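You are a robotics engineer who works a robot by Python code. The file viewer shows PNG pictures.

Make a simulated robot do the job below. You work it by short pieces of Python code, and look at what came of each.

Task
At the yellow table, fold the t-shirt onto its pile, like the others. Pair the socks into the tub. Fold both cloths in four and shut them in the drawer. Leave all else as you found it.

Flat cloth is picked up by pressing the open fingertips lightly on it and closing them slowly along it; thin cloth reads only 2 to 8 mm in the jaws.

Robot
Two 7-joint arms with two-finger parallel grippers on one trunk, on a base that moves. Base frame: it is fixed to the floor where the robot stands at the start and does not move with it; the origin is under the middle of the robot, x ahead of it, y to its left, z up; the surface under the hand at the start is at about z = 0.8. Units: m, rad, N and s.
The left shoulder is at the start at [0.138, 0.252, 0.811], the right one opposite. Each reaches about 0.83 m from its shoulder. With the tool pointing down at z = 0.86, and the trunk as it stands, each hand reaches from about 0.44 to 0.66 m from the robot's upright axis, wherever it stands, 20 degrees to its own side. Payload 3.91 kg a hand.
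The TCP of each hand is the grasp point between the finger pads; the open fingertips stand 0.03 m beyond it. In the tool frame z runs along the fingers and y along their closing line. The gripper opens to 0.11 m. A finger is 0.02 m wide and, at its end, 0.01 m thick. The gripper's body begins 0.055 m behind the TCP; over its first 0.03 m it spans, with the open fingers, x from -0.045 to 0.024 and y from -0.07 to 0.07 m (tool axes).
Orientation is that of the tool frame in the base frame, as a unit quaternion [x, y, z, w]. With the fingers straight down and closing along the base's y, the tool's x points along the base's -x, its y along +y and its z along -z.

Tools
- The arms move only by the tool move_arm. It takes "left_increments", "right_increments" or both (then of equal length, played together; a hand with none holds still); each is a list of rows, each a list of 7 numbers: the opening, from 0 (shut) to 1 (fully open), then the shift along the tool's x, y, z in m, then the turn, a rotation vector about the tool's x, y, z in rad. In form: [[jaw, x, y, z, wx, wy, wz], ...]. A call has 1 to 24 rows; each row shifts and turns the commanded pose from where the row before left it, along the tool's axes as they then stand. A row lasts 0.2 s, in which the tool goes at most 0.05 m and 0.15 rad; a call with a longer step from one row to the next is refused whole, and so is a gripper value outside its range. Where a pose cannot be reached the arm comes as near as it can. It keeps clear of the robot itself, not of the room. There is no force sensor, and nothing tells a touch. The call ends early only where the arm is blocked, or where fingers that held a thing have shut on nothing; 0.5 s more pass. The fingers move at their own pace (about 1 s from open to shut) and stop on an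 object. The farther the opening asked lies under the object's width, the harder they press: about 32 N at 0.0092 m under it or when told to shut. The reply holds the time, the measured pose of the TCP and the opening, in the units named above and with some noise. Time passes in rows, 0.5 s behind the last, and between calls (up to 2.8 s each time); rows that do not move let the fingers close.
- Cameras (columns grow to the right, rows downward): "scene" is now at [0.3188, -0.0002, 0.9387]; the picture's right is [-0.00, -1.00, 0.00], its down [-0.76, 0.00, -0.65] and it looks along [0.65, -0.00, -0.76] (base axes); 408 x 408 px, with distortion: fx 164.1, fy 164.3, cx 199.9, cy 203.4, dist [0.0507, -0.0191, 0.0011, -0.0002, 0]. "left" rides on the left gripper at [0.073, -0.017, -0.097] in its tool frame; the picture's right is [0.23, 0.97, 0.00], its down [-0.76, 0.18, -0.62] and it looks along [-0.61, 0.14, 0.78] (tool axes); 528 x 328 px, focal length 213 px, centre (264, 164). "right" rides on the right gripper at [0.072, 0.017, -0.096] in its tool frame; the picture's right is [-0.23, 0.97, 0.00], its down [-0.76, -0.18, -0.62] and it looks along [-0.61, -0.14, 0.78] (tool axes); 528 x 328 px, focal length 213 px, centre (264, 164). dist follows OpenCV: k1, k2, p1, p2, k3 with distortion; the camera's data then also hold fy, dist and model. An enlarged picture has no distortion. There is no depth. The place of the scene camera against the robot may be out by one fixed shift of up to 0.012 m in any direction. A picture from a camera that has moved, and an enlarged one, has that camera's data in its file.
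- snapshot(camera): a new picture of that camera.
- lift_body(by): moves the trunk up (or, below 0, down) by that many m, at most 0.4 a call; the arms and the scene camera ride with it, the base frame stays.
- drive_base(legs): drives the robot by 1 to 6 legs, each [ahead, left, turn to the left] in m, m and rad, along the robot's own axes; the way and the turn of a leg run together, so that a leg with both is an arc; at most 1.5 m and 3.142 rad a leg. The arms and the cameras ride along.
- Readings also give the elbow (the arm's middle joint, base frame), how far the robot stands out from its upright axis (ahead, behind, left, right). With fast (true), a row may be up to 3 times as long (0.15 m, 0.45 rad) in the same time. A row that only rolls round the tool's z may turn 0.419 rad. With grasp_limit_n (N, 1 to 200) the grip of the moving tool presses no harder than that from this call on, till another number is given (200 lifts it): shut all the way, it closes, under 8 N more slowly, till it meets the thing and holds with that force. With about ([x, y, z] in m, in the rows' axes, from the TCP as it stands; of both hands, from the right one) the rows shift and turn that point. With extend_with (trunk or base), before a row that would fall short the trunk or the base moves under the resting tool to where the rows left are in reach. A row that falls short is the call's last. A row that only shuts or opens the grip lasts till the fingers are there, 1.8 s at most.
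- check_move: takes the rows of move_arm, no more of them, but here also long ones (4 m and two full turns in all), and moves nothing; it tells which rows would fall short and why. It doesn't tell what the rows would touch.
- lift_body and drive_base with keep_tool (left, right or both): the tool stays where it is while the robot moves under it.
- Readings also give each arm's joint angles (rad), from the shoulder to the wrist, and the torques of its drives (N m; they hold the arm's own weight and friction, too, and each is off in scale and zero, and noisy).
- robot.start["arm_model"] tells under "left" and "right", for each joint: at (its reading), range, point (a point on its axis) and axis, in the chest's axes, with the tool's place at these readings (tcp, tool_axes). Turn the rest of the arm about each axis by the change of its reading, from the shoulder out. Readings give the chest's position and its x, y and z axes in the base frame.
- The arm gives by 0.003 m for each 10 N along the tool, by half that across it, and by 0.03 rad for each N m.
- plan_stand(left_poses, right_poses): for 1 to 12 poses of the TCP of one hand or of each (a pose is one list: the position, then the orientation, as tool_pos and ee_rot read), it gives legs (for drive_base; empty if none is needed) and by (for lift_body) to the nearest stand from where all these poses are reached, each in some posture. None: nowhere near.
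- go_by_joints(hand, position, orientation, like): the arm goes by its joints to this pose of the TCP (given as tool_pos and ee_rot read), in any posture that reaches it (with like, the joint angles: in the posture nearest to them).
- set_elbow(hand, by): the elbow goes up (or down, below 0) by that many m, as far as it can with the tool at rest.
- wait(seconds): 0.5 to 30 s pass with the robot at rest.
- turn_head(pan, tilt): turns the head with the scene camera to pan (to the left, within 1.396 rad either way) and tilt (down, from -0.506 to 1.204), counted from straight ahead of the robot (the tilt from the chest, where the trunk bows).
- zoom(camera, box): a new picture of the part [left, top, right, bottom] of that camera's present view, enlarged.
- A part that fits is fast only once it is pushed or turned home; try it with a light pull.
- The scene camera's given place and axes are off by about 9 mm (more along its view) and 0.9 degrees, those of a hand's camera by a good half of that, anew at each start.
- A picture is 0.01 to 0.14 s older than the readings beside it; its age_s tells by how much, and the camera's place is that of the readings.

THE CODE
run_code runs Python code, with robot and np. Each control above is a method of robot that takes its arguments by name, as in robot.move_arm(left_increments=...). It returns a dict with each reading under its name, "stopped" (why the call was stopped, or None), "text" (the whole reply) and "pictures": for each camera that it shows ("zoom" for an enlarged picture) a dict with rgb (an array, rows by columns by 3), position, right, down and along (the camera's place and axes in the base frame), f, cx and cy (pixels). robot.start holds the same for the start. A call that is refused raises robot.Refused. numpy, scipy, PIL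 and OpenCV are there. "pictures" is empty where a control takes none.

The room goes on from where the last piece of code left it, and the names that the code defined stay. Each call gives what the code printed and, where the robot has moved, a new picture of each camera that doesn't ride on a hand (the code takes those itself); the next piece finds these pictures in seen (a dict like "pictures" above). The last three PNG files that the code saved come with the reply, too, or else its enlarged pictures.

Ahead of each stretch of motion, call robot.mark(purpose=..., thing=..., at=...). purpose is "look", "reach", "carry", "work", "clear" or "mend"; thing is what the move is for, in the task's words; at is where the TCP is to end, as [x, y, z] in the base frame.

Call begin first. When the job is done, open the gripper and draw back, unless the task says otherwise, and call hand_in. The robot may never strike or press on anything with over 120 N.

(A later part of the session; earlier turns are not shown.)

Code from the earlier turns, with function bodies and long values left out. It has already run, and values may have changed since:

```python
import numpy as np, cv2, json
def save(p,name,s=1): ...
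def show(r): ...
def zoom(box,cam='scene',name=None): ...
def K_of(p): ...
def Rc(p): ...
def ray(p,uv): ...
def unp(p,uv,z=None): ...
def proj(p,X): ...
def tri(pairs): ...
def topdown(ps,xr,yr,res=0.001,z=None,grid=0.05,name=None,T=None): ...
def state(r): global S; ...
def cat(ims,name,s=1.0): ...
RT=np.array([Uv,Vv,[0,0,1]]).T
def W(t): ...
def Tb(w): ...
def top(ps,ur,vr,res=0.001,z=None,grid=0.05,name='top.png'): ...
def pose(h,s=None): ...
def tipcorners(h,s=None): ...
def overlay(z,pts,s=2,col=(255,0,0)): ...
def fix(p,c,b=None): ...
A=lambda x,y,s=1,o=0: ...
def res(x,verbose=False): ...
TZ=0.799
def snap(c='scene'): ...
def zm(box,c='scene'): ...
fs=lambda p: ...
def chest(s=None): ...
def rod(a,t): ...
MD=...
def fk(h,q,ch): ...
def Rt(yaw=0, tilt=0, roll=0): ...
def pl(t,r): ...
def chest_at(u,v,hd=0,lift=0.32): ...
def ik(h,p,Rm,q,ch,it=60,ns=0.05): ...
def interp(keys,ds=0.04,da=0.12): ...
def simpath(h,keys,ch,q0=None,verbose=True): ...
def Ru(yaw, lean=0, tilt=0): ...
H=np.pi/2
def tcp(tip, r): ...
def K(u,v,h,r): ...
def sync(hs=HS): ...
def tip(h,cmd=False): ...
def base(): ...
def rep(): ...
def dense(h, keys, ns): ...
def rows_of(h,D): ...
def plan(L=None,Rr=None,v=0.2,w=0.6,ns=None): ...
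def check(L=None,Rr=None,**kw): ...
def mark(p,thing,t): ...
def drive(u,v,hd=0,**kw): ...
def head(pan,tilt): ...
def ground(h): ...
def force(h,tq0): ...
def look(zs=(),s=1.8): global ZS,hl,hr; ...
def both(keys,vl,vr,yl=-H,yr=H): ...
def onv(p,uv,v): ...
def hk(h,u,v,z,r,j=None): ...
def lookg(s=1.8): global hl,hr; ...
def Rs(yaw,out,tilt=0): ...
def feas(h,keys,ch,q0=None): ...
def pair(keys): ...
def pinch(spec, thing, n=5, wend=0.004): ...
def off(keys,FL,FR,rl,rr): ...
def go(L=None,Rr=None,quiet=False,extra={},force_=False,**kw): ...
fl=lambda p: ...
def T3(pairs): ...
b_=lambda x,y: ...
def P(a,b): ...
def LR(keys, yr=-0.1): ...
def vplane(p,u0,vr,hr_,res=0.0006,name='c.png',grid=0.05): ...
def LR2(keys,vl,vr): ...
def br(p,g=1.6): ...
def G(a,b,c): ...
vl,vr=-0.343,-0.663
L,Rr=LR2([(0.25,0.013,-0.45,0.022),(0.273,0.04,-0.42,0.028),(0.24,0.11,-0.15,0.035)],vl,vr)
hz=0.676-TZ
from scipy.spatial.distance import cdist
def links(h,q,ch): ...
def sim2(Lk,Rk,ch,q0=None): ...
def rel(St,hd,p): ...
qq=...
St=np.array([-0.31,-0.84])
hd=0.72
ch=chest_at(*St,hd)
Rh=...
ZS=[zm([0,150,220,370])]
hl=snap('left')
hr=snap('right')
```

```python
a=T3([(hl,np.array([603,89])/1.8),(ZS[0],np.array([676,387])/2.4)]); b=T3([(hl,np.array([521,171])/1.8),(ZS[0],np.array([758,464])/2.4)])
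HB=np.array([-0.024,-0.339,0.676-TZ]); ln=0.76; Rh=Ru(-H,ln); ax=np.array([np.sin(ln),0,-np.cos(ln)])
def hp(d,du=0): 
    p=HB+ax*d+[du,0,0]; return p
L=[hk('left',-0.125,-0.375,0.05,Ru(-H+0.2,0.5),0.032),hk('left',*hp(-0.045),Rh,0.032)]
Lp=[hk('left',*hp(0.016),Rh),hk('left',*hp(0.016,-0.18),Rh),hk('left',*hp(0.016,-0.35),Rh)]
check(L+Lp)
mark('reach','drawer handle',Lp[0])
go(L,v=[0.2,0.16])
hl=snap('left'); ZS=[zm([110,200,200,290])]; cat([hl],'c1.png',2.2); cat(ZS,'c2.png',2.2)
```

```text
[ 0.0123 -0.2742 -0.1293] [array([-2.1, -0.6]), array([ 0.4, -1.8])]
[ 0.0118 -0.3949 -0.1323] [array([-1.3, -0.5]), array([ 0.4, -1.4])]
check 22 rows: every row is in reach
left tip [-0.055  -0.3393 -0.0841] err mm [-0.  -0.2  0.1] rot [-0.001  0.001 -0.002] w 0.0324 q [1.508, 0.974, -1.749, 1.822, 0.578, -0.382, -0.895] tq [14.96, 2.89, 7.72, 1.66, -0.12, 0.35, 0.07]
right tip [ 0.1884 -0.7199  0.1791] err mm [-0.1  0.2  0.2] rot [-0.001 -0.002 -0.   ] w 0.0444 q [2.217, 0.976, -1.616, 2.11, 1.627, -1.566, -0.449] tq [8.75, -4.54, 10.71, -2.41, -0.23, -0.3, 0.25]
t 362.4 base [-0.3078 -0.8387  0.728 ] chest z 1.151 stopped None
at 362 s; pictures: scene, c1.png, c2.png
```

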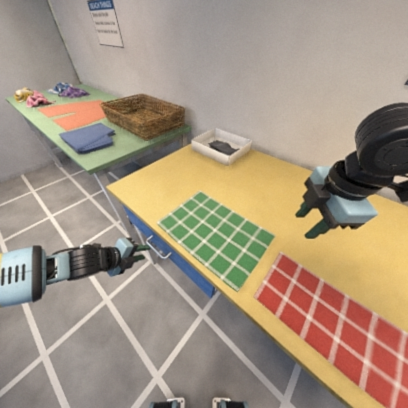

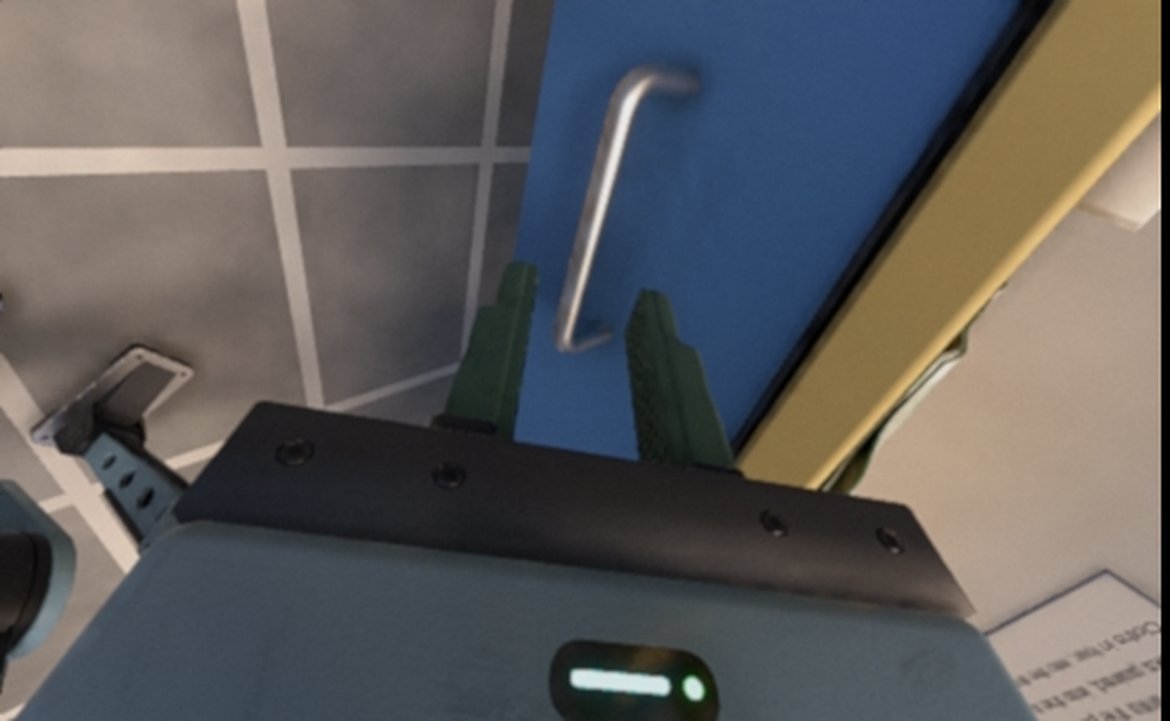

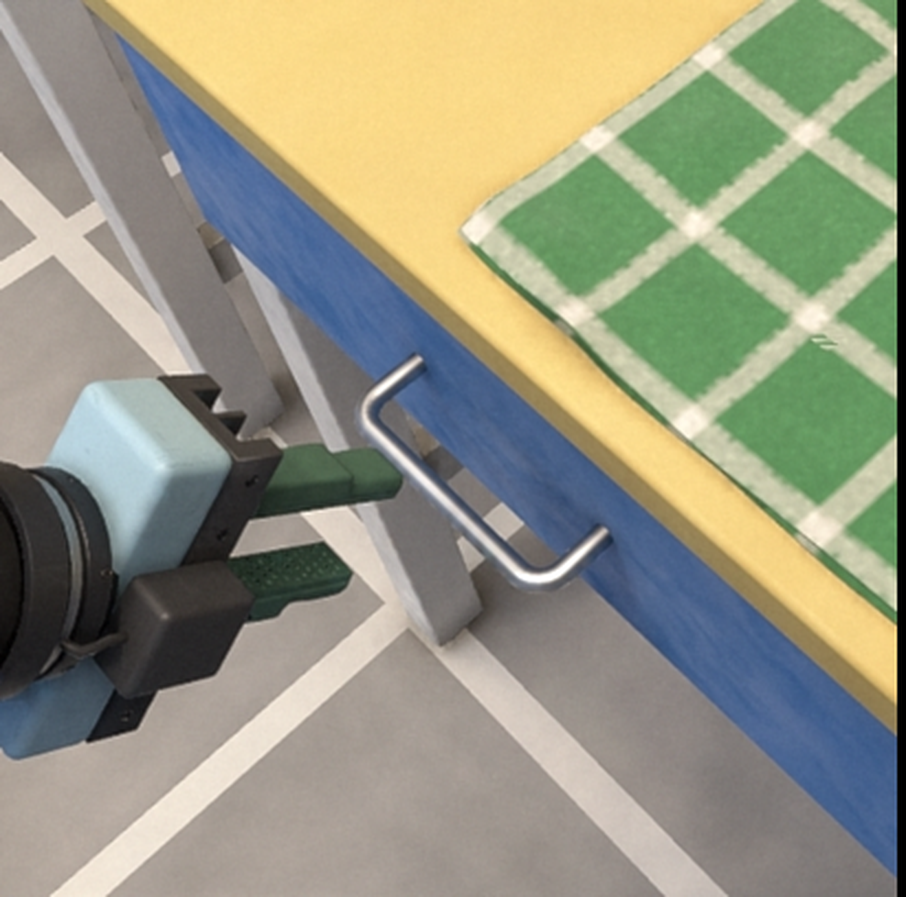

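```python
def plane(p,a,b):
    d=ray(p,np.array([a,b],float)); n=np.cross(d[0],d[1]); n/=np.linalg.norm(n); return n,n@p['position']
n1,c1=plane(hl,np.array([618,120])/2.2,np.array([569,315])/2.2); n2,c2=plane(ZS[0],np.array([385,442])/2.2,np.array([505,557])/2.2)
nv=RT[:,1]; X=np.linalg.solve(np.array([n1,n2,nv]),[c1,c2,nv@W([0,-0.338,0])]); bar=Tb(X)-[0,0,TZ]; print('bar',bar)
T3([(hl,np.array([697,83])/2.2),(ZS[0],np.array([421,359])/2.2)]); T3([(hl,np.array([607,336])/2.2),(ZS[0],np.array([606,533])/2.2)])
t=tip('left'); yv=np.array([np.cos(ln),0,np.sin(ln)]); print('along',(bar-t)@ax,'across',(bar-t)@yv)
uvs=[proj(ZS[0],W(t+[0,0,TZ]+yv*s*0.0162+[0,dv,0]))*2.2 for s in (1,-1) for dv in (0.01,-0.01)]; print(np.round(uvs))
uvs=[proj(hl,W(t+[0,0,TZ]+yv*s*0.0162+[0,dv,0]))*2.2 for s in (1,-1) for dv in (0.01,-0.01)]; print(np.round(uvs))
```

```text
bar [-0.0273 -0.338  -0.114 ]
[ 0.0101 -0.2783 -0.1175] [array([-4.9,  2.9]), array([-0.9, -4.4])]
[ 0.0111 -0.398  -0.1209] [array([-3.1,  1.2]), array([ 0.5, -4.6])]
along 0.04080256409990069 across -0.0004886660802649438
[[364. 451.]
 [396. 482.]
 [327. 521.]
 [358. 553.]]
[[642. 295.]
 [624. 344.]
 [542. 273.]
 [532. 326.]]
at 362 s; pictures: none, as the robot has not moved
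```

```python
G0=tip('left',True)+ax*0.057
mark('reach','drawer handle',G0)
go([(*G0,Rh,0.032),(*G0,Rh,0.0)],ns=[4,1])
mark('work','pull the drawer open',G0+[-0.2,0,0])
go([(*(G0+[-0.02,0,0]),Rh),(*(G0+[-0.2,0,0]),Rh)],ns=[2,8])
hl=snap('left'); ZS=[zm([40,170,240,370])]; cat([hl],'c1.png',2.2); cat(ZS,'c2.png',2.4)
```

```text
left tip [-0.0145 -0.3386 -0.1242] err mm [1.2 0.5 1.3] rot [-0.004  0.     0.   ] w 0.0096 q [1.464, 0.812, -1.744, 1.611, 0.574, -0.325, -0.892] tq [15.02, 4.01, 6.18, 1.19, -0.11, 0.04, -0.06]
right tip [ 0.1885 -0.7201  0.1789] err mm [ 0.1 -0.   0. ] rot [0. 0. 0.] w 0.0444 q [2.217, 0.976, -1.616, 2.11, 1.627, -1.566, -0.449] tq [8.85, -4.08, 10.97, -2.09, -0.25, -0.29, 0.28]
t 364.1 base [-0.3078 -0.8387  0.728 ] chest z 1.151 stopped None
left tip [-0.2139 -0.3389 -0.125 ] err mm [1.7 0.2 0.5] rot [-0.004 -0.003  0.002] w 0.0096 q [1.03, 1.302, -1.499, 1.929, 0.192, -0.15, -0.766] tq [6.1, 9.93, 4.62, 2.28, -0.1, 0.09, -0.1]
right tip [ 0.1884 -0.72    0.1789] err mm [0.  0.1 0. ] rot [0. 0. 0.] w 0.0444 q [2.217, 0.976, -1.616, 2.11, 1.627, -1.566, -0.45] tq [9.09, -4.46, 10.85, -1.92, -0.23, -0.34, 0.31]
t 366.6 base [-0.3079 -0.8388  0.728 ] chest z 1.151 stopped None
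at 367 s; pictures: scene, c1.png, c2.png
```

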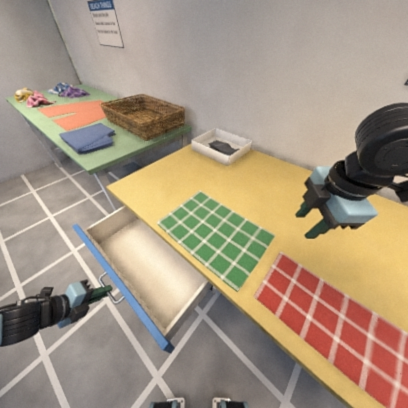

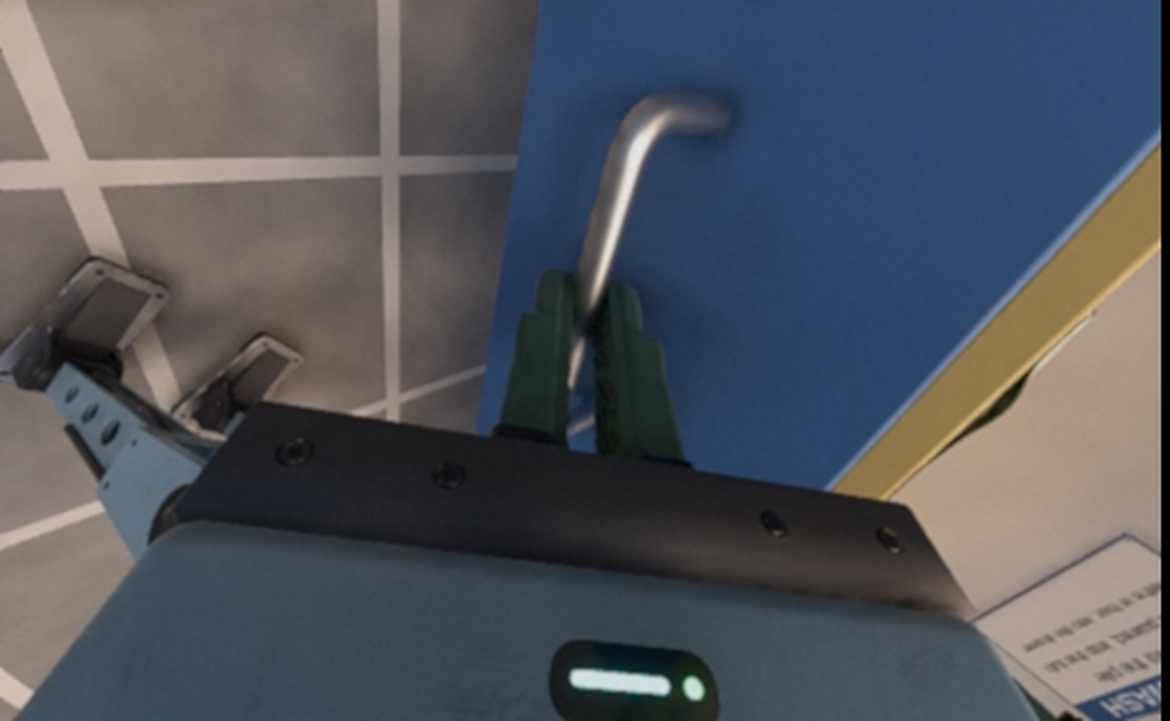

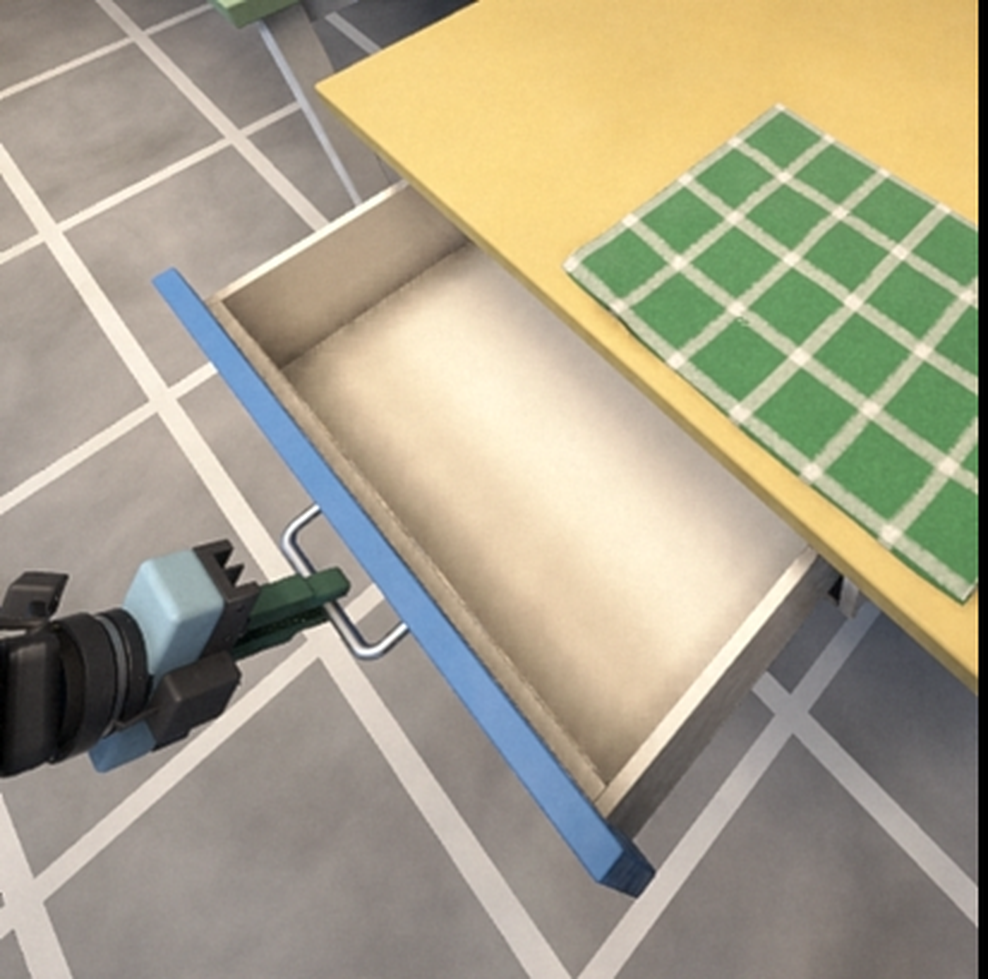

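```python
D1=ZS[0]
mark('work','pull the drawer open',G0+[-0.27,0,0])
go([(*(G0+[-0.27,0,0]),Rh)],ns=[5])
ZS=[zm([30,180,230,380])]; cat(ZS,'c2.png',2.4)
def onplane(p,uv,axis,val):
    d=ray(p,np.array([uv],float))[0]@RT; o=Tb(p['position']); t=(val-o[axis])/d[axis]; return (o+t*d).round(4)
for n,uv in [('front top left',(153,280)),('front top right',(599,880)),('front bottom right?',(636,896))]:
    print(n,onplane(D1,np.array(uv)/2.4,0,-0.189))
```

```text
left tip [-0.2831 -0.3387 -0.1253] err mm [2.6 0.4 0.2] rot [-0.003 -0.004  0.002] w 0.0096 q [0.393, 1.414, -0.93, 1.948, -0.096, -0.021, -0.579] tq [3.51, 12.89, 3.59, 1.08, -0.02, -0.01, -0.12]
right tip [ 0.1884 -0.72    0.179 ] err mm [0.  0.1 0.1] rot [0. 0. 0.] w 0.0444 q [2.217, 0.976, -1.616, 2.11, 1.627, -1.566, -0.45] tq [8.9, -4.21, 10.6, -1.77, -0.25, -0.36, 0.35]
t 368.0 base [-0.3078 -0.8387  0.728 ] chest z 1.151 stopped None
front top left [-0.189  -0.0691  0.7598]
front top right [-0.189  -0.6101  0.752 ]
front bottom right? [-0.189  -0.611   0.6001]
at 368 s; pictures: scene, c2.png
```

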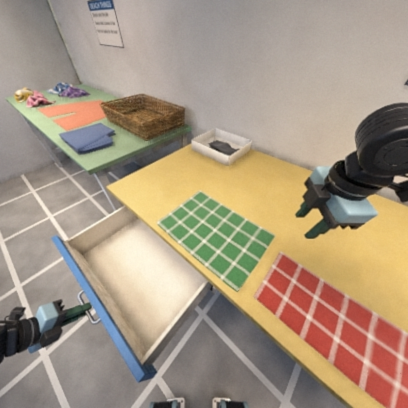

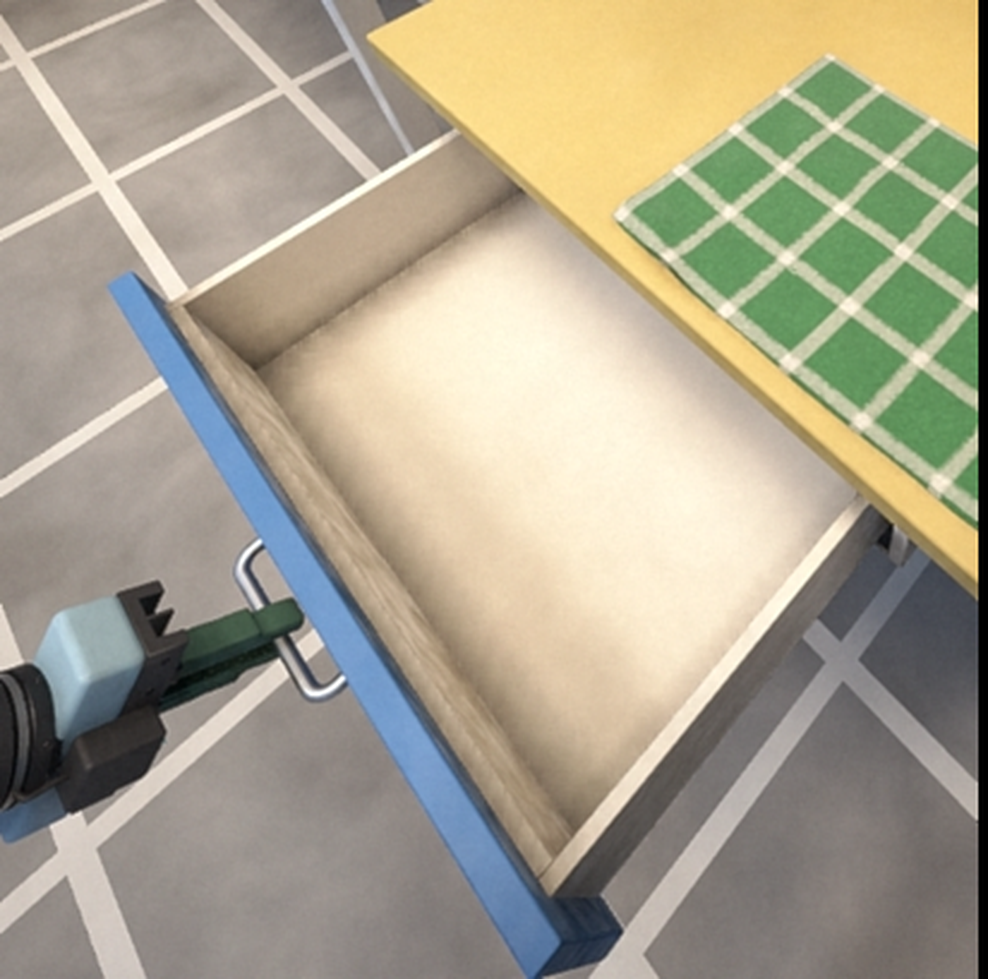

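```python
D2=ZS[0]; DR=0.27
mark('work','pull the drawer open',G0+[-0.34,0,0])
for d in (0.285,0.303,0.322,0.34):
    go([(*(G0+[-d,0,0]),Rh)],ns=[1],quiet=True)
    e=tip('left')-tip('left',True); print(d,(e*1000).round(1),S['left_joint torques'],S['left_width']); DR=d
    if e[0]>0.0045: break
ZS=[zm([20,185,230,395])]; cat(ZS,'c2.png',2.4); hl=snap('left'); cat([hl],'c1.png',2.2)
```

```text
0.285 [2.5 0.3 0.1] [2.02, 12.13, 2.69, 1.4, -0.08, 0.2, -0.13] 0.0096
0.303 [1.2 0.5 0. ] [1.27, 10.08, 3.26, 2.03, -0.02, 0.2, -0.13] 0.0096
0.322 [ 1.5  0.3 -0.1] [0.27, 7.7, 3.52, 1.04, -0.02, 0.22, -0.2] 0.0096
0.34 [ 0.9  0.6 -0. ] [-0.02, 5.45, 3.97, 1.81, -0.04, 0.25, -0.23] 0.0096
at 371 s; pictures: scene, c2.png, c1.png
```

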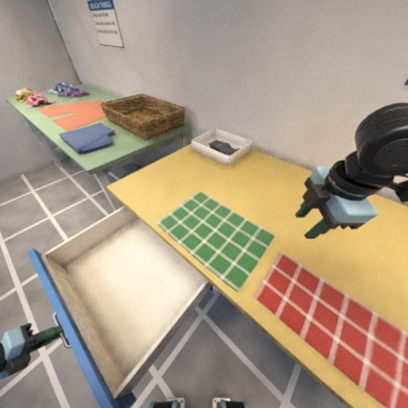

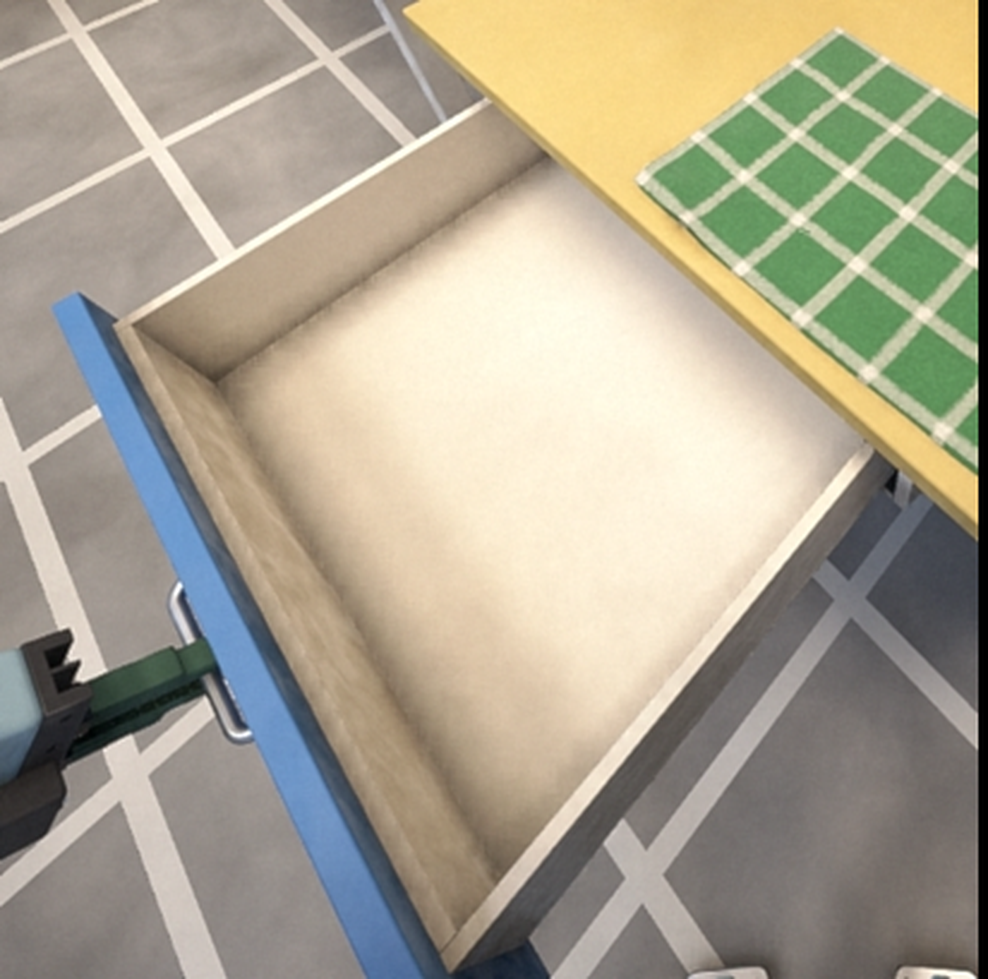

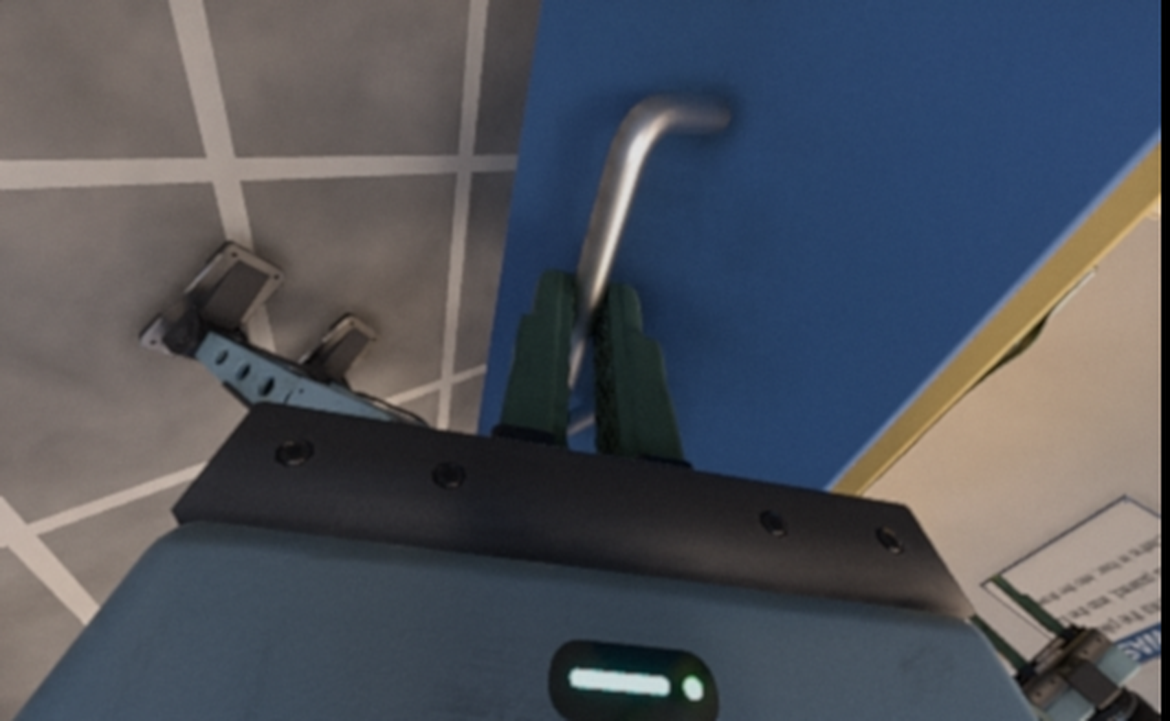

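```python
D3=ZS[0]
def sh(p,du): q=dict(p); q['position']=p['position']+RT@np.array([du,0,0]); return q
def G(a,b,c):
    X=T3([(sh(D1,-0.14),np.array(a)/2.4),(sh(D2,-0.07),np.array(b)/2.4),(D3,np.array(c)/2.4)]); return X[2]+TZ
print(G((280,369),(257,371),(218,381)),G((222,300),(186,306),(133,327)),G((594,803),(537,879),(443,950)),G((153,280),(107,287),(52,308)))
```

```text
[-0.3016 -0.0921 -0.1864] [array([0.3, 0.1]), array([-0.5, -0. ]), array([ 0.1, -0.1])]
[-0.3009 -0.1075 -0.061 ] [array([0.8, 0.3]), array([-0.9,  0.3]), array([ 0. , -0.6])]
[-0.3117 -0.5796 -0.0703] [array([-0.1, -0.1]), array([0.1, 0.2]), array([-0.1, -0. ])]
[-0.3285 -0.0762 -0.0334] [array([0.1, 0. ]), array([-0.2, -0. ]), array([ 0.1, -0. ])]
0.6125582436104543 0.7380153832337288 0.7287310211815249 0.7655964052655939
at 371 s; pictures: none, as the robot has not moved
```

```python
mark('work','pull the drawer open',G0+[-0.38,0,0])
for d in (0.353,0.366,0.379):
    go([(*(G0+[-d,0,0]),Rh)],ns=[1],quiet=True)
    e=tip('left')-tip('left',True); print(d,(e*1000).round(1),S['left_joint torques'],S['left_width']); DR=d
    if e[0]>0.004: break
rep()
ZS=[zm([10,185,230,405])]; cat(ZS,'c2.png',2.4)
```

```text
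0.353 [ 1.8  0.4 -0. ] [-0.46, 5.17, 2.82, 1.53, -0.04, 0.35, -0.15] 0.0096
0.366 [12.4  0.3  2.5] [-9.72, 1.68, -1.35, -5.77, -0.47, -1.18, -0.33] 0.0099
left tip [-0.3694 -0.3387 -0.123 ] err mm [11.9  0.4  2.2] rot [-0.005 -0.019  0.   ] w 0.0099 q [-0.717, 1.332, 0.133, 1.902, -0.115, 0.201, -0.707] tq [-9.72, 1.68, -1.35, -5.77, -0.47, -1.18, -0.33]
right tip [ 0.1905 -0.7202  0.178 ] err mm [ 2.1 -0.  -0.8] rot [-0.002  0.001 -0.002] w 0.0444 q [2.217, 0.976, -1.616, 2.11, 1.627, -1.566, -0.45] tq [8.6, -4.13, 11.12, -2.32, -0.28, -0.34, 0.26]
t 371.7 base [-0.3075 -0.8388  0.728 ] chest z 1.1508 stopped None
at 372 s; pictures: scene, c2.png
```

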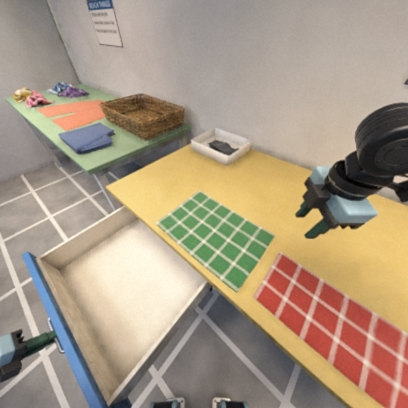

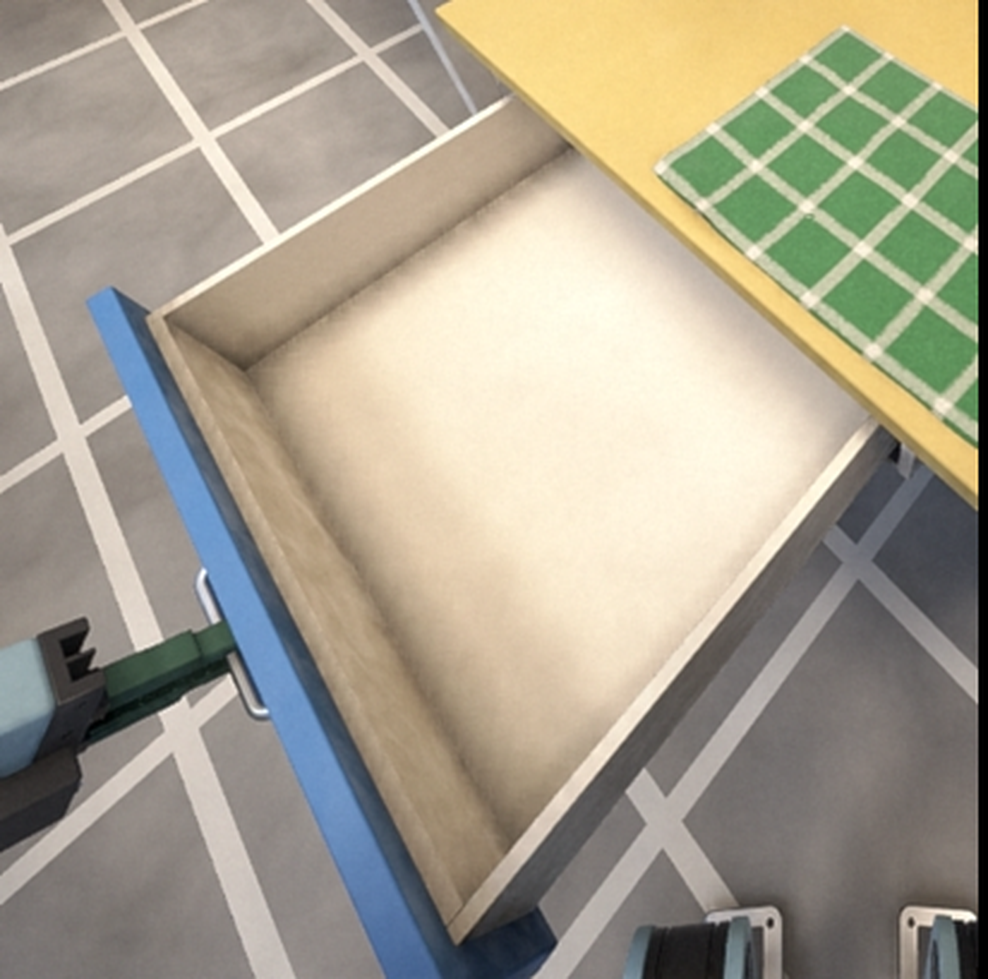

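```python
G1=G0+[-0.351,0,0]
mark('clear','drawer handle',G1-ax*0.05)
go([(*G1,Rh),(*G1,Rh,0.03),(*(G1-ax*0.05),Rh,0.04)],ns=[1,2,2],quiet=True)
RL=Rt(0); RR=Rt(np.pi-1e-3)
L=[hk('left',-0.37,-0.35,0.03,Ru(-H+0.3,0.55),0.048),hk('left',-0.17,-0.43,0.10,Ru(-0.6,0.2),0.048),hk('left',0.036,-0.503,0.055,RL,0.048)]
Rr=[hk('right',0.205,-0.68,0.16,Rt(2.5),0.048),hk('right',0.235,-0.58,0.11,Rt(2.9),0.048),hk('right',0.249,-0.503,0.055,RR,0.048)]
mark('reach','middle line of the green cloth',L[-1])
go(L,Rr,v=[0.22,0.22,0.2],w=0.72)
ZS=[zm([130,170,310,350])]
top([ZS[0]],(-0.06,0.36),(-0.78,-0.26),0.0005,TZ+0.001,0.02,'top.png'); lookg()
```

```text
Traceback (most recent call last):
  File "code117", line 8, in <module>
    go(L,Rr,v=[0.22,0.22,0.2],w=0.72)
    ~~^^^^^^^^^^^^^^^^^^^^^^^^^^^^^^^
  File "code56", line 7, in go
    if 'every row' not in t: raise RuntimeError('not moved (%d rows): '%N+t)
                             ^^^^^^^^^^^^^^^^^^^^^^^^^^^^^^^^^^^^^^^^^^^^^^^
RuntimeError: not moved (16 rows): left hand would fall short: row 6, 7, 8, 9, 10, 11, 12, 13, 14, 15, 16 (row 6: joint 4 at its end (1 is at the shoulder); short by 0.024 m and 0.087 rad; another posture of the arm reaches the last pose; with extend_with the robot looks for a place from which the rows are in reach)
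at 374 s; pictures: scene
```

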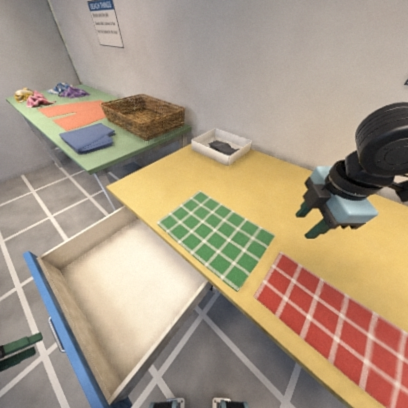

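```python
rep(); ch=chest_at(*base())
for Lk in ([(-0.39,-0.30,-0.02,Ru(-H+0.1,0.45)),(-0.30,-0.30,0.03,Ru(-H+0.4,0.25)),(-0.13,-0.39,0.07,Ru(-0.6,0.1)),(0.036,-0.503,0.055,RL)],
           [(-0.385,-0.32,-0.02,Ru(-H,0.4)),(-0.29,-0.33,0.02,Ru(-H+0.3,0.15)),(-0.13,-0.40,0.07,Ru(-0.7,0.0)),(0.036,-0.503,0.055,RL)]):
    simpath('left',[K(*k) for k in Lk],ch); check([hk('left',*k,0.048) for k in Lk],None,w=0.72)
```

```text
left tip [-0.4006 -0.3394 -0.0891] err mm [ 0.6 -0.4  0.2] rot [ 0.002  0.004 -0.001] w 0.0399 q [-1.15, 1.253, 0.595, 1.99, -0.379, 0.246, -0.457] tq [-0.84, -1.06, 4.63, 1.58, 0.05, 0.31, 0.04]
right tip [ 0.1883 -0.72    0.1785] err mm [-0.2  0.1 -0.3] rot [-0.003 -0.001 -0.   ] w 0.0444 q [2.218, 0.976, -1.614, 2.11, 1.628, -1.567, -0.449] tq [9.51, -3.52, 11.42, -1.69, -0.15, -0.36, 0.27]
t 373.5 base [-0.3078 -0.8388  0.728 ] chest z 1.1499 stopped None
l [-0.4  -0.3   0.81] err 0.000 0.00 (max 0.000 0.00) q [-0.91  1.11  0.89  2.17 -1.66  0.83  1.03] elb [-0.72 -0.46  1.1 ]
l [-0.31 -0.3   0.86] err 0.000 0.00 (max 0.000 0.00) q [-0.55  1.47  0.71  2.25 -1.78  1.12  1.86] elb [-0.65 -0.36  1.11]
l [-0.13 -0.39  0.9 ] err 0.001 0.01 (max 0.001 0.01) q [-0.4   2.57  0.5   2.16 -1.37  0.68  3.  ] elb [-0.36 -0.32  1.3 ]
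l [ 0.04 -0.5   0.88] err 0.117 0.42 (max 0.117 0.42) q [-0.75  2.57  0.84  1.78 -0.99  0.79  3.  ] elb [-0.33 -0.3   1.22]
check 17 rows: left hand would fall short: row 13, 14, 15, 16, 17 (row 13: joint 6, 7 at its end (1 is at the shoulder); short by 0.031 m and 0.087 rad; another posture of the arm reaches the last pose; with extend_with the robot looks for a place from which the rows are in reach)
l [-0.4  -0.32  0.81] err 0.000 0.00 (max 0.000 0.00) q [-0.91  1.11  0.87  2.25 -1.78  0.88  1.06] elb [-0.72 -0.46  1.09]
l [-0.29 -0.33  0.85] err 0.000 0.00 (max 0.000 0.00) q [-0.53  1.63  0.61  2.31 -1.84  1.11  1.97] elb [-0.61 -0.33  1.14]
l [-0.13 -0.4   0.9 ] err 0.000 0.00 (max 0.000 0.00) q [-0.63  2.43  0.83  2.12 -1.46  1.04  2.96] elb [-0.38 -0.29  1.24]
l [ 0.04 -0.5   0.88] err 0.117 0.42 (max 0.117 0.42) q [-0.75  2.57  0.84  1.78 -0.99  0.79  3.  ] elb [-0.33 -0.3   1.22]
check 16 rows: left hand would fall short: row 13, 14, 15, 16 (row 13: joint 6, 7 at its end (1 is at the shoulder); short by 0.037 m and 0.14 rad; another posture of the arm reaches the last pose; with extend_with the robot looks for a place from which the rows are in reach)
at 374 s; pictures: scene
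```

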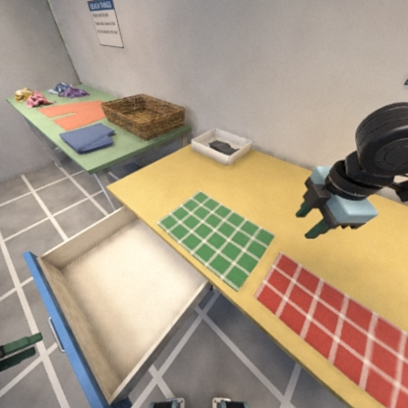

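```python
for ln2,vv in ((0.76,-0.339),(0.95,-0.339),(1.1,-0.339),(1.1,-0.30)):
    print('lean',ln2,vv)
    Lk=[(-0.375,vv,-0.02,Ru(-H,ln2)),(-0.25,vv,-0.015,Ru(-H,ln2)),(-0.13,vv-0.02,0.02,Ru(-H,ln2*0.85)),(-0.04,-0.43,0.07,Ru(-0.9,0.3)),(0.036,-0.503,0.055,RL)]
    simpath('left',[K(*k) for k in Lk],ch); check([hk('left',*k,0.048) for k in Lk],None,w=0.72)
```

```text
lean 0.76 -0.339
l [-0.4  -0.34  0.8 ] err 0.000 0.00 (max 0.000 0.00) q [-1.06  1.04  0.82  2.18 -1.22  0.47  0.42] elb [-0.74 -0.48  1.11]
l [-0.27 -0.34  0.81] err 0.000 0.00 (max 0.000 0.00) q [-0.59  1.37  0.39  2.24 -1.97  0.38  1.39] elb [-0.67 -0.38  1.09]
l [-0.15 -0.36  0.84] err 0.000 0.00 (max 0.000 0.00) q [-0.8   1.99  0.69  2.25 -2.41  0.48  2.37] elb [-0.51 -0.29  1.16]
l [-0.05 -0.43  0.9 ] err 0.000 0.00 (max 0.000 0.00) q [-0.84  2.46  1.07  2.09 -1.77  0.95  2.97] elb [-0.35 -0.29  1.2 ]
l [ 0.04 -0.5   0.88] err 0.117 0.42 (max 0.117 0.42) q [-0.76  2.57  0.86  1.77 -0.99  0.8   3.  ] elb [-0.33 -0.3   1.22]
check 24 rows: left hand would fall short: row 21, 22, 23, 24 (row 21: joint 6, 7 at its end (1 is at the shoulder); short by 0.015 m and 0.122 rad; another posture of the arm reaches the last pose; with extend_with the robot looks for a place from which the rows are in reach)
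lean 0.95 -0.339
l [-0.4  -0.34  0.8 ] err 0.000 0.00 (max 0.000 0.00) q [-1.07  1.05  0.73  2.08 -0.54  0.44 -0.29] elb [-0.74 -0.48  1.11]
l [-0.27 -0.34  0.8 ] err 0.000 0.00 (max 0.000 0.00) q [-0.84  1.42  0.49  2.17 -0.66  0.05  0.04] elb [-0.67 -0.38  1.1 ]
l [-0.15 -0.36  0.84] err 0.000 0.00 (max 0.000 0.00) q [-0.8   1.94  0.58  2.25  0.2  -0.34 -0.34] elb [-0.53 -0.29  1.16]
l [-0.05 -0.43  0.9 ] err 0.000 0.00 (max 0.000 0.00) q [-0.68  2.55  0.87  2.09  1.43 -0.78 -0.13] elb [-0.34 -0.3   1.24]
l [ 0.04 -0.5   0.88] err 0.072 0.15 (max 0.072 0.15) q [-1.15  2.57  1.45  1.93  1.47 -1.3   0.64] elb [-0.31 -0.3   1.12]
check 23 rows: left hand would fall short: row 20, 21, 22, 23 (row 20: joint 6, 7 at its end (1 is at the shoulder); short by 0.015 m and 0.122 rad; another posture of the arm reaches the last pose; with extend_with the robot looks for a place from which the rows are in reach)
lean 1.1 -0.339
l [-0.4  -0.34  0.79] err 0.000 0.00 (max 0.000 0.00) q [-0.87  0.95  0.59  1.99 -0.46  0.6  -0.44] elb [-0.74 -0.51  1.07]
l [-0.28 -0.34  0.8 ] err 0.000 0.00 (max 0.000 0.00) q [-0.5   1.21  0.21  2.1  -0.49  0.21 -0.26] elb [-0.69 -0.42  1.05]
l [-0.15 -0.36  0.84] err 0.000 0.00 (max 0.000 0.00) q [ 1.14  1.36 -1.29  2.24  0.52 -0.34 -0.94] elb [-0.59 -0.32  1.07]
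l [-0.05 -0.43  0.9 ] err 0.000 0.00 (max 0.000 0.00) q [ 1.57  0.73 -1.22  2.09  1.13 -1.51 -0.36] elb [-0.38 -0.3   1.03]
l [ 0.04 -0.5   0.88] err 0.000 0.00 (max 0.000 0.00) q [ 1.79  0.28 -1.45  1.65  1.34 -1.64  0.62] elb [-0.23 -0.35  1.06]
check 25 rows: every row is in reach
lean 1.1 -0.3
l [-0.4  -0.3   0.79] err 0.000 0.00 (max 0.000 0.00) q [-0.81  1.02  0.59  1.88 -0.42  0.65 -0.42] elb [-0.73 -0.49  1.07]
l [-0.28 -0.3   0.8 ] err 0.000 0.00 (max 0.000 0.00) q [-0.41  1.25  0.18  1.99 -0.43  0.3  -0.27] elb [-0.68 -0.41  1.05]
l [-0.15 -0.32  0.84] err 0.000 0.00 (max 0.000 0.00) q [ 2.15  1.31 -2.36  2.12 -0.01 -0.16 -0.26] elb [-0.56 -0.3   1.13]
l [-0.05 -0.43  0.9 ] err 0.000 0.00 (max 0.000 0.00) q [ 2.08  0.75 -1.81  2.09  1.3  -1.13 -0.22] elb [-0.37 -0.28  1.14]
l [ 0.04 -0.5   0.88] err 0.000 0.00 (max 0.000 0.00) q [ 1.95  0.28 -1.66  1.65  1.48 -1.47  0.65] elb [-0.23 -0.34  1.11]
check 25 rows: every row is in reach
at 374 s; pictures: scene
```

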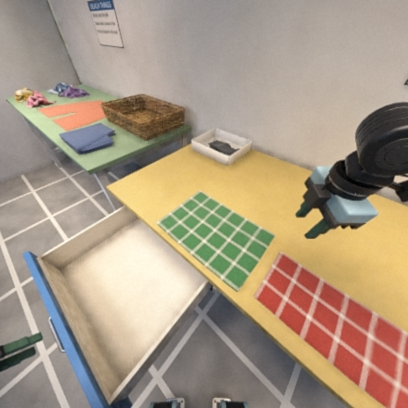

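```python
Lk=[(-0.39,-0.33,0.015,Ru(-H,1.1)),(-0.26,-0.33,0.025,Ru(-H,1.2)),(-0.13,-0.355,0.045,Ru(-H,1.0)),(-0.04,-0.43,0.08,Ru(-0.9,0.35)),(0.036,-0.503,0.055,RL)]
simpath('left',[K(*k) for k in Lk],ch)
L=[hk('left',*k,0.048) for k in Lk]
Rr=[hk('right',0.195,-0.705,0.172,Rt(2.38),0.048),hk('right',0.207,-0.67,0.158,Rt(2.52),0.048),hk('right',0.22,-0.63,0.14,Rt(2.68),0.048),hk('right',0.237,-0.56,0.10,Rt(2.92),0.048),hk('right',0.249,-0.503,0.055,RR,0.048)]
mark('reach','middle line of the green cloth',L[-1])
go(L,Rr,v=0.2,w=0.72)
ZS=[zm([130,170,310,350])]
top([ZS[0]],(-0.06,0.36),(-0.78,-0.26),0.0005,TZ+0.001,0.02,'top.png'); lookg()
```

```text
l [-0.42 -0.33  0.83] err 0.000 0.00 (max 0.000 0.00) q [-0.95  0.9   0.76  2.02 -0.52  0.68 -0.32] elb [-0.75 -0.53  1.09]
l [-0.29 -0.33  0.83] err 0.000 0.00 (max 0.000 0.00) q [-0.57  1.08  0.41  2.12 -0.6   0.37 -0.15] elb [-0.71 -0.46  1.04]
l [-0.16 -0.36  0.86] err 0.000 0.00 (max 0.000 0.00) q [-0.71  1.89  0.44  2.26 -0.58 -0.3   0.34] elb [-0.55 -0.3   1.16]
l [-0.05 -0.43  0.91] err 0.000 0.00 (max 0.000 0.00) q [-0.63  2.54  0.82  2.13  1.39 -0.72 -0.08] elb [-0.34 -0.31  1.25]
l [ 0.04 -0.5   0.88] err 0.072 0.15 (max 0.072 0.15) q [-1.15  2.57  1.45  1.93  1.47 -1.3   0.64] elb [-0.31 -0.29  1.12]
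left tip [ 0.0362 -0.5029  0.0618] err mm [0.2 0.1 0.6] rot [-0.     0.    -0.004] w 0.0477 q [1.672, 0.244, -1.299, 1.637, 1.227, -1.765, 0.578] tq [21.81, -0.94, 8.29, 1.71, 0.06, -0.05, 0.02]
right tip [ 0.249  -0.5033  0.0539] err mm [-0.1 -0.1 -1.1] rot [-0.006 -0.002 -0.003] w 0.0474 q [1.96, 0.241, -1.669, 0.967, 1.574, -1.442, -1.681] tq [14.41, -2.83, 9.52, -0.96, -0.17, -0.31, 0.23]
t 381.6 base [-0.3078 -0.8387  0.728 ] chest z 1.1494 stopped None
at 382 s; pictures: scene, top.png, c1.png
```

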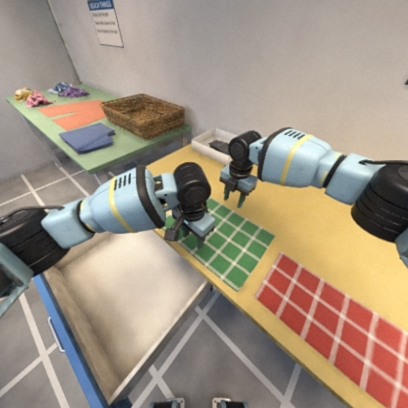

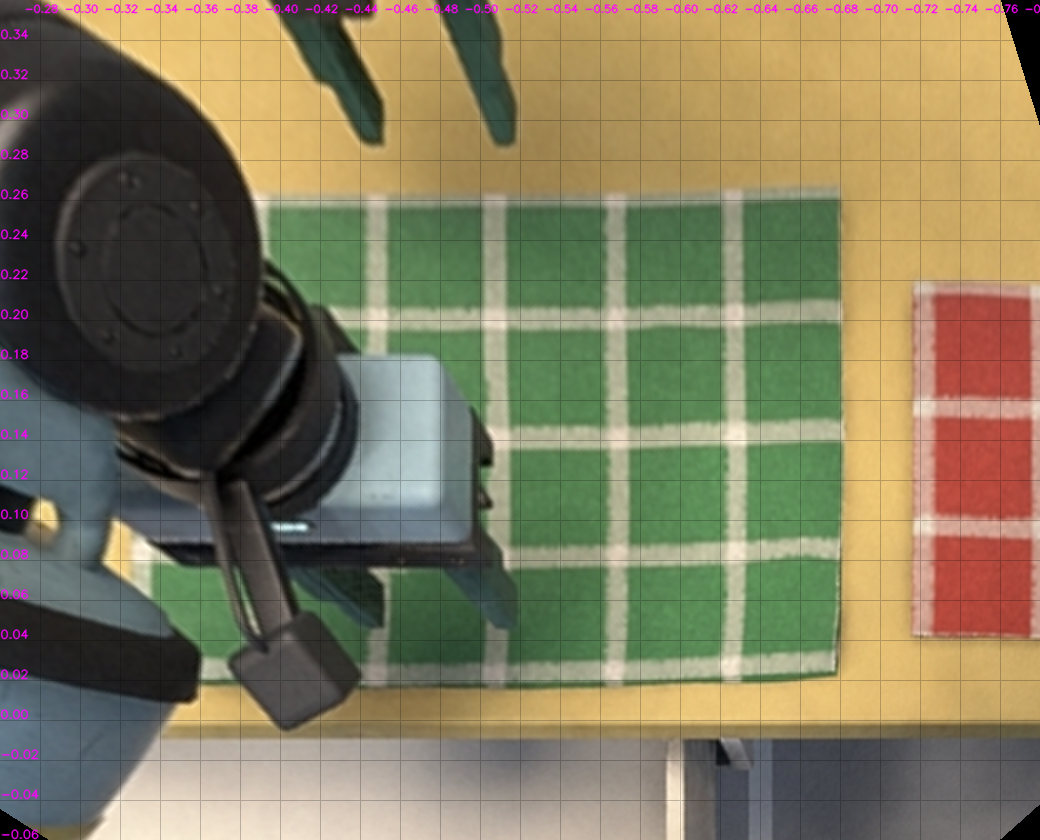

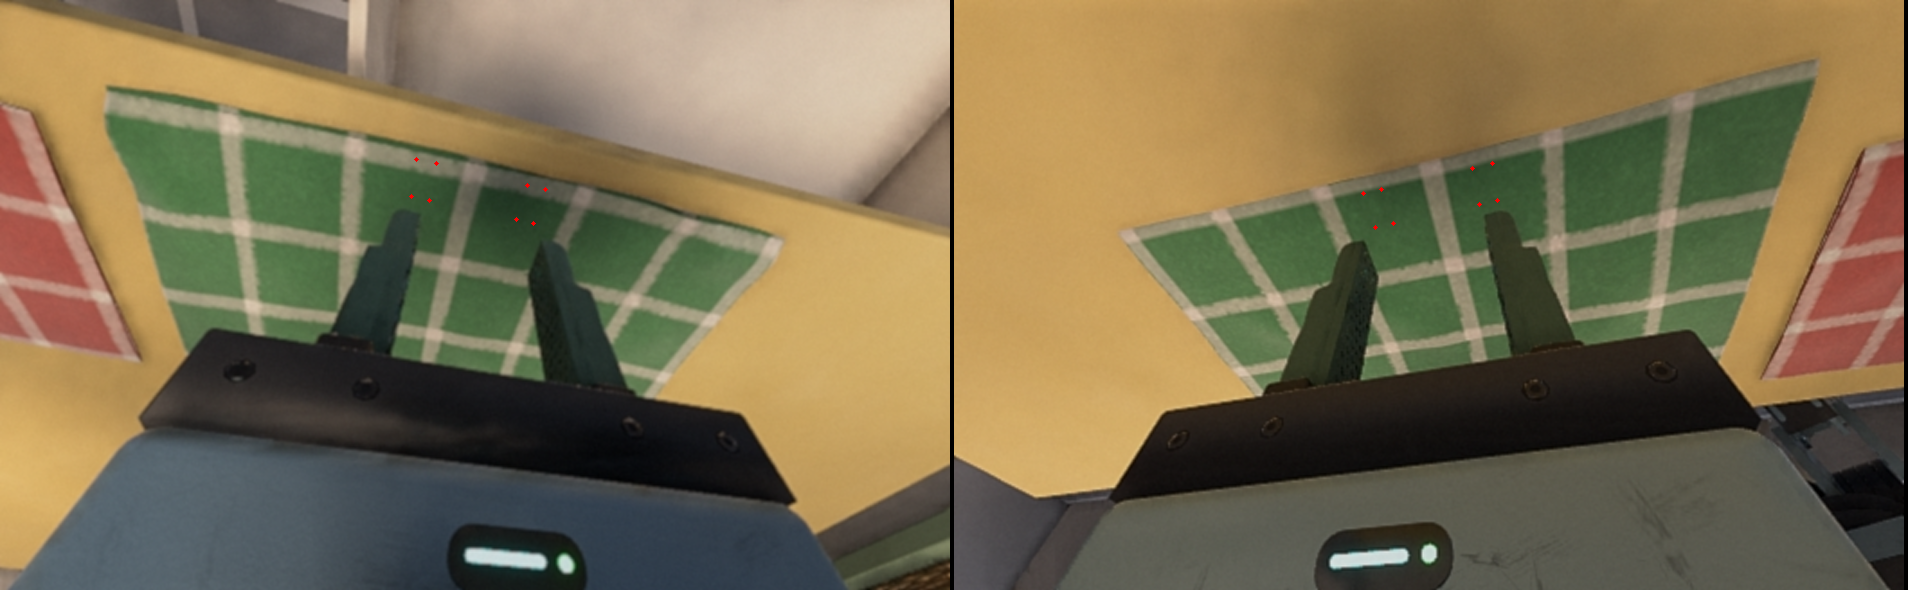

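```python
mark('reach','middle line of the green cloth',(0.036,-0.503,0.0))
go([hk('left',0.036,-0.503,0.02,RL,0.048)],[hk('right',0.247,-0.503,0.02,RR,0.048)],v=0.12,quiet=True)
ok=pinch({'left':(0.036,-0.503,-0.003,RL,0),'right':(0.247,-0.503,-0.003,RR,0)},'middle line of the green cloth')
print(ok,S['left_width'],S['right_width'])
look([[150,150,290,290]])
```

```text
press {'left': np.float64(0.0035), 'right': np.float64(0.0023)}
left tip [ 0.0365 -0.5029  0.0066] err mm [0.4 0.  3.4] rot [ 0.002 -0.004 -0.004] w 0.0027 q [1.59, 0.243, -1.347, 1.587, 1.14, -1.676, 0.539] tq [18.37, -1.38, 6.11, 1.47, 0.06, 0.13, 0.03]
right tip [ 0.247  -0.5028 -0.0007] err mm [-0.   0.1  2.3] rot [ 0.002 -0.002  0.003] w 0.0069 q [1.864, 0.213, -1.67, 0.904, 1.522, -1.363, -1.71] tq [12.26, -1.93, 6.53, -0.86, -0.25, -0.37, 0.26]
t 400.1 base [-0.3078 -0.8387  0.728 ] chest z 1.1496 stopped None
True 0.0027 0.0069
at 400 s; pictures: scene, c1.png, c2.png
```

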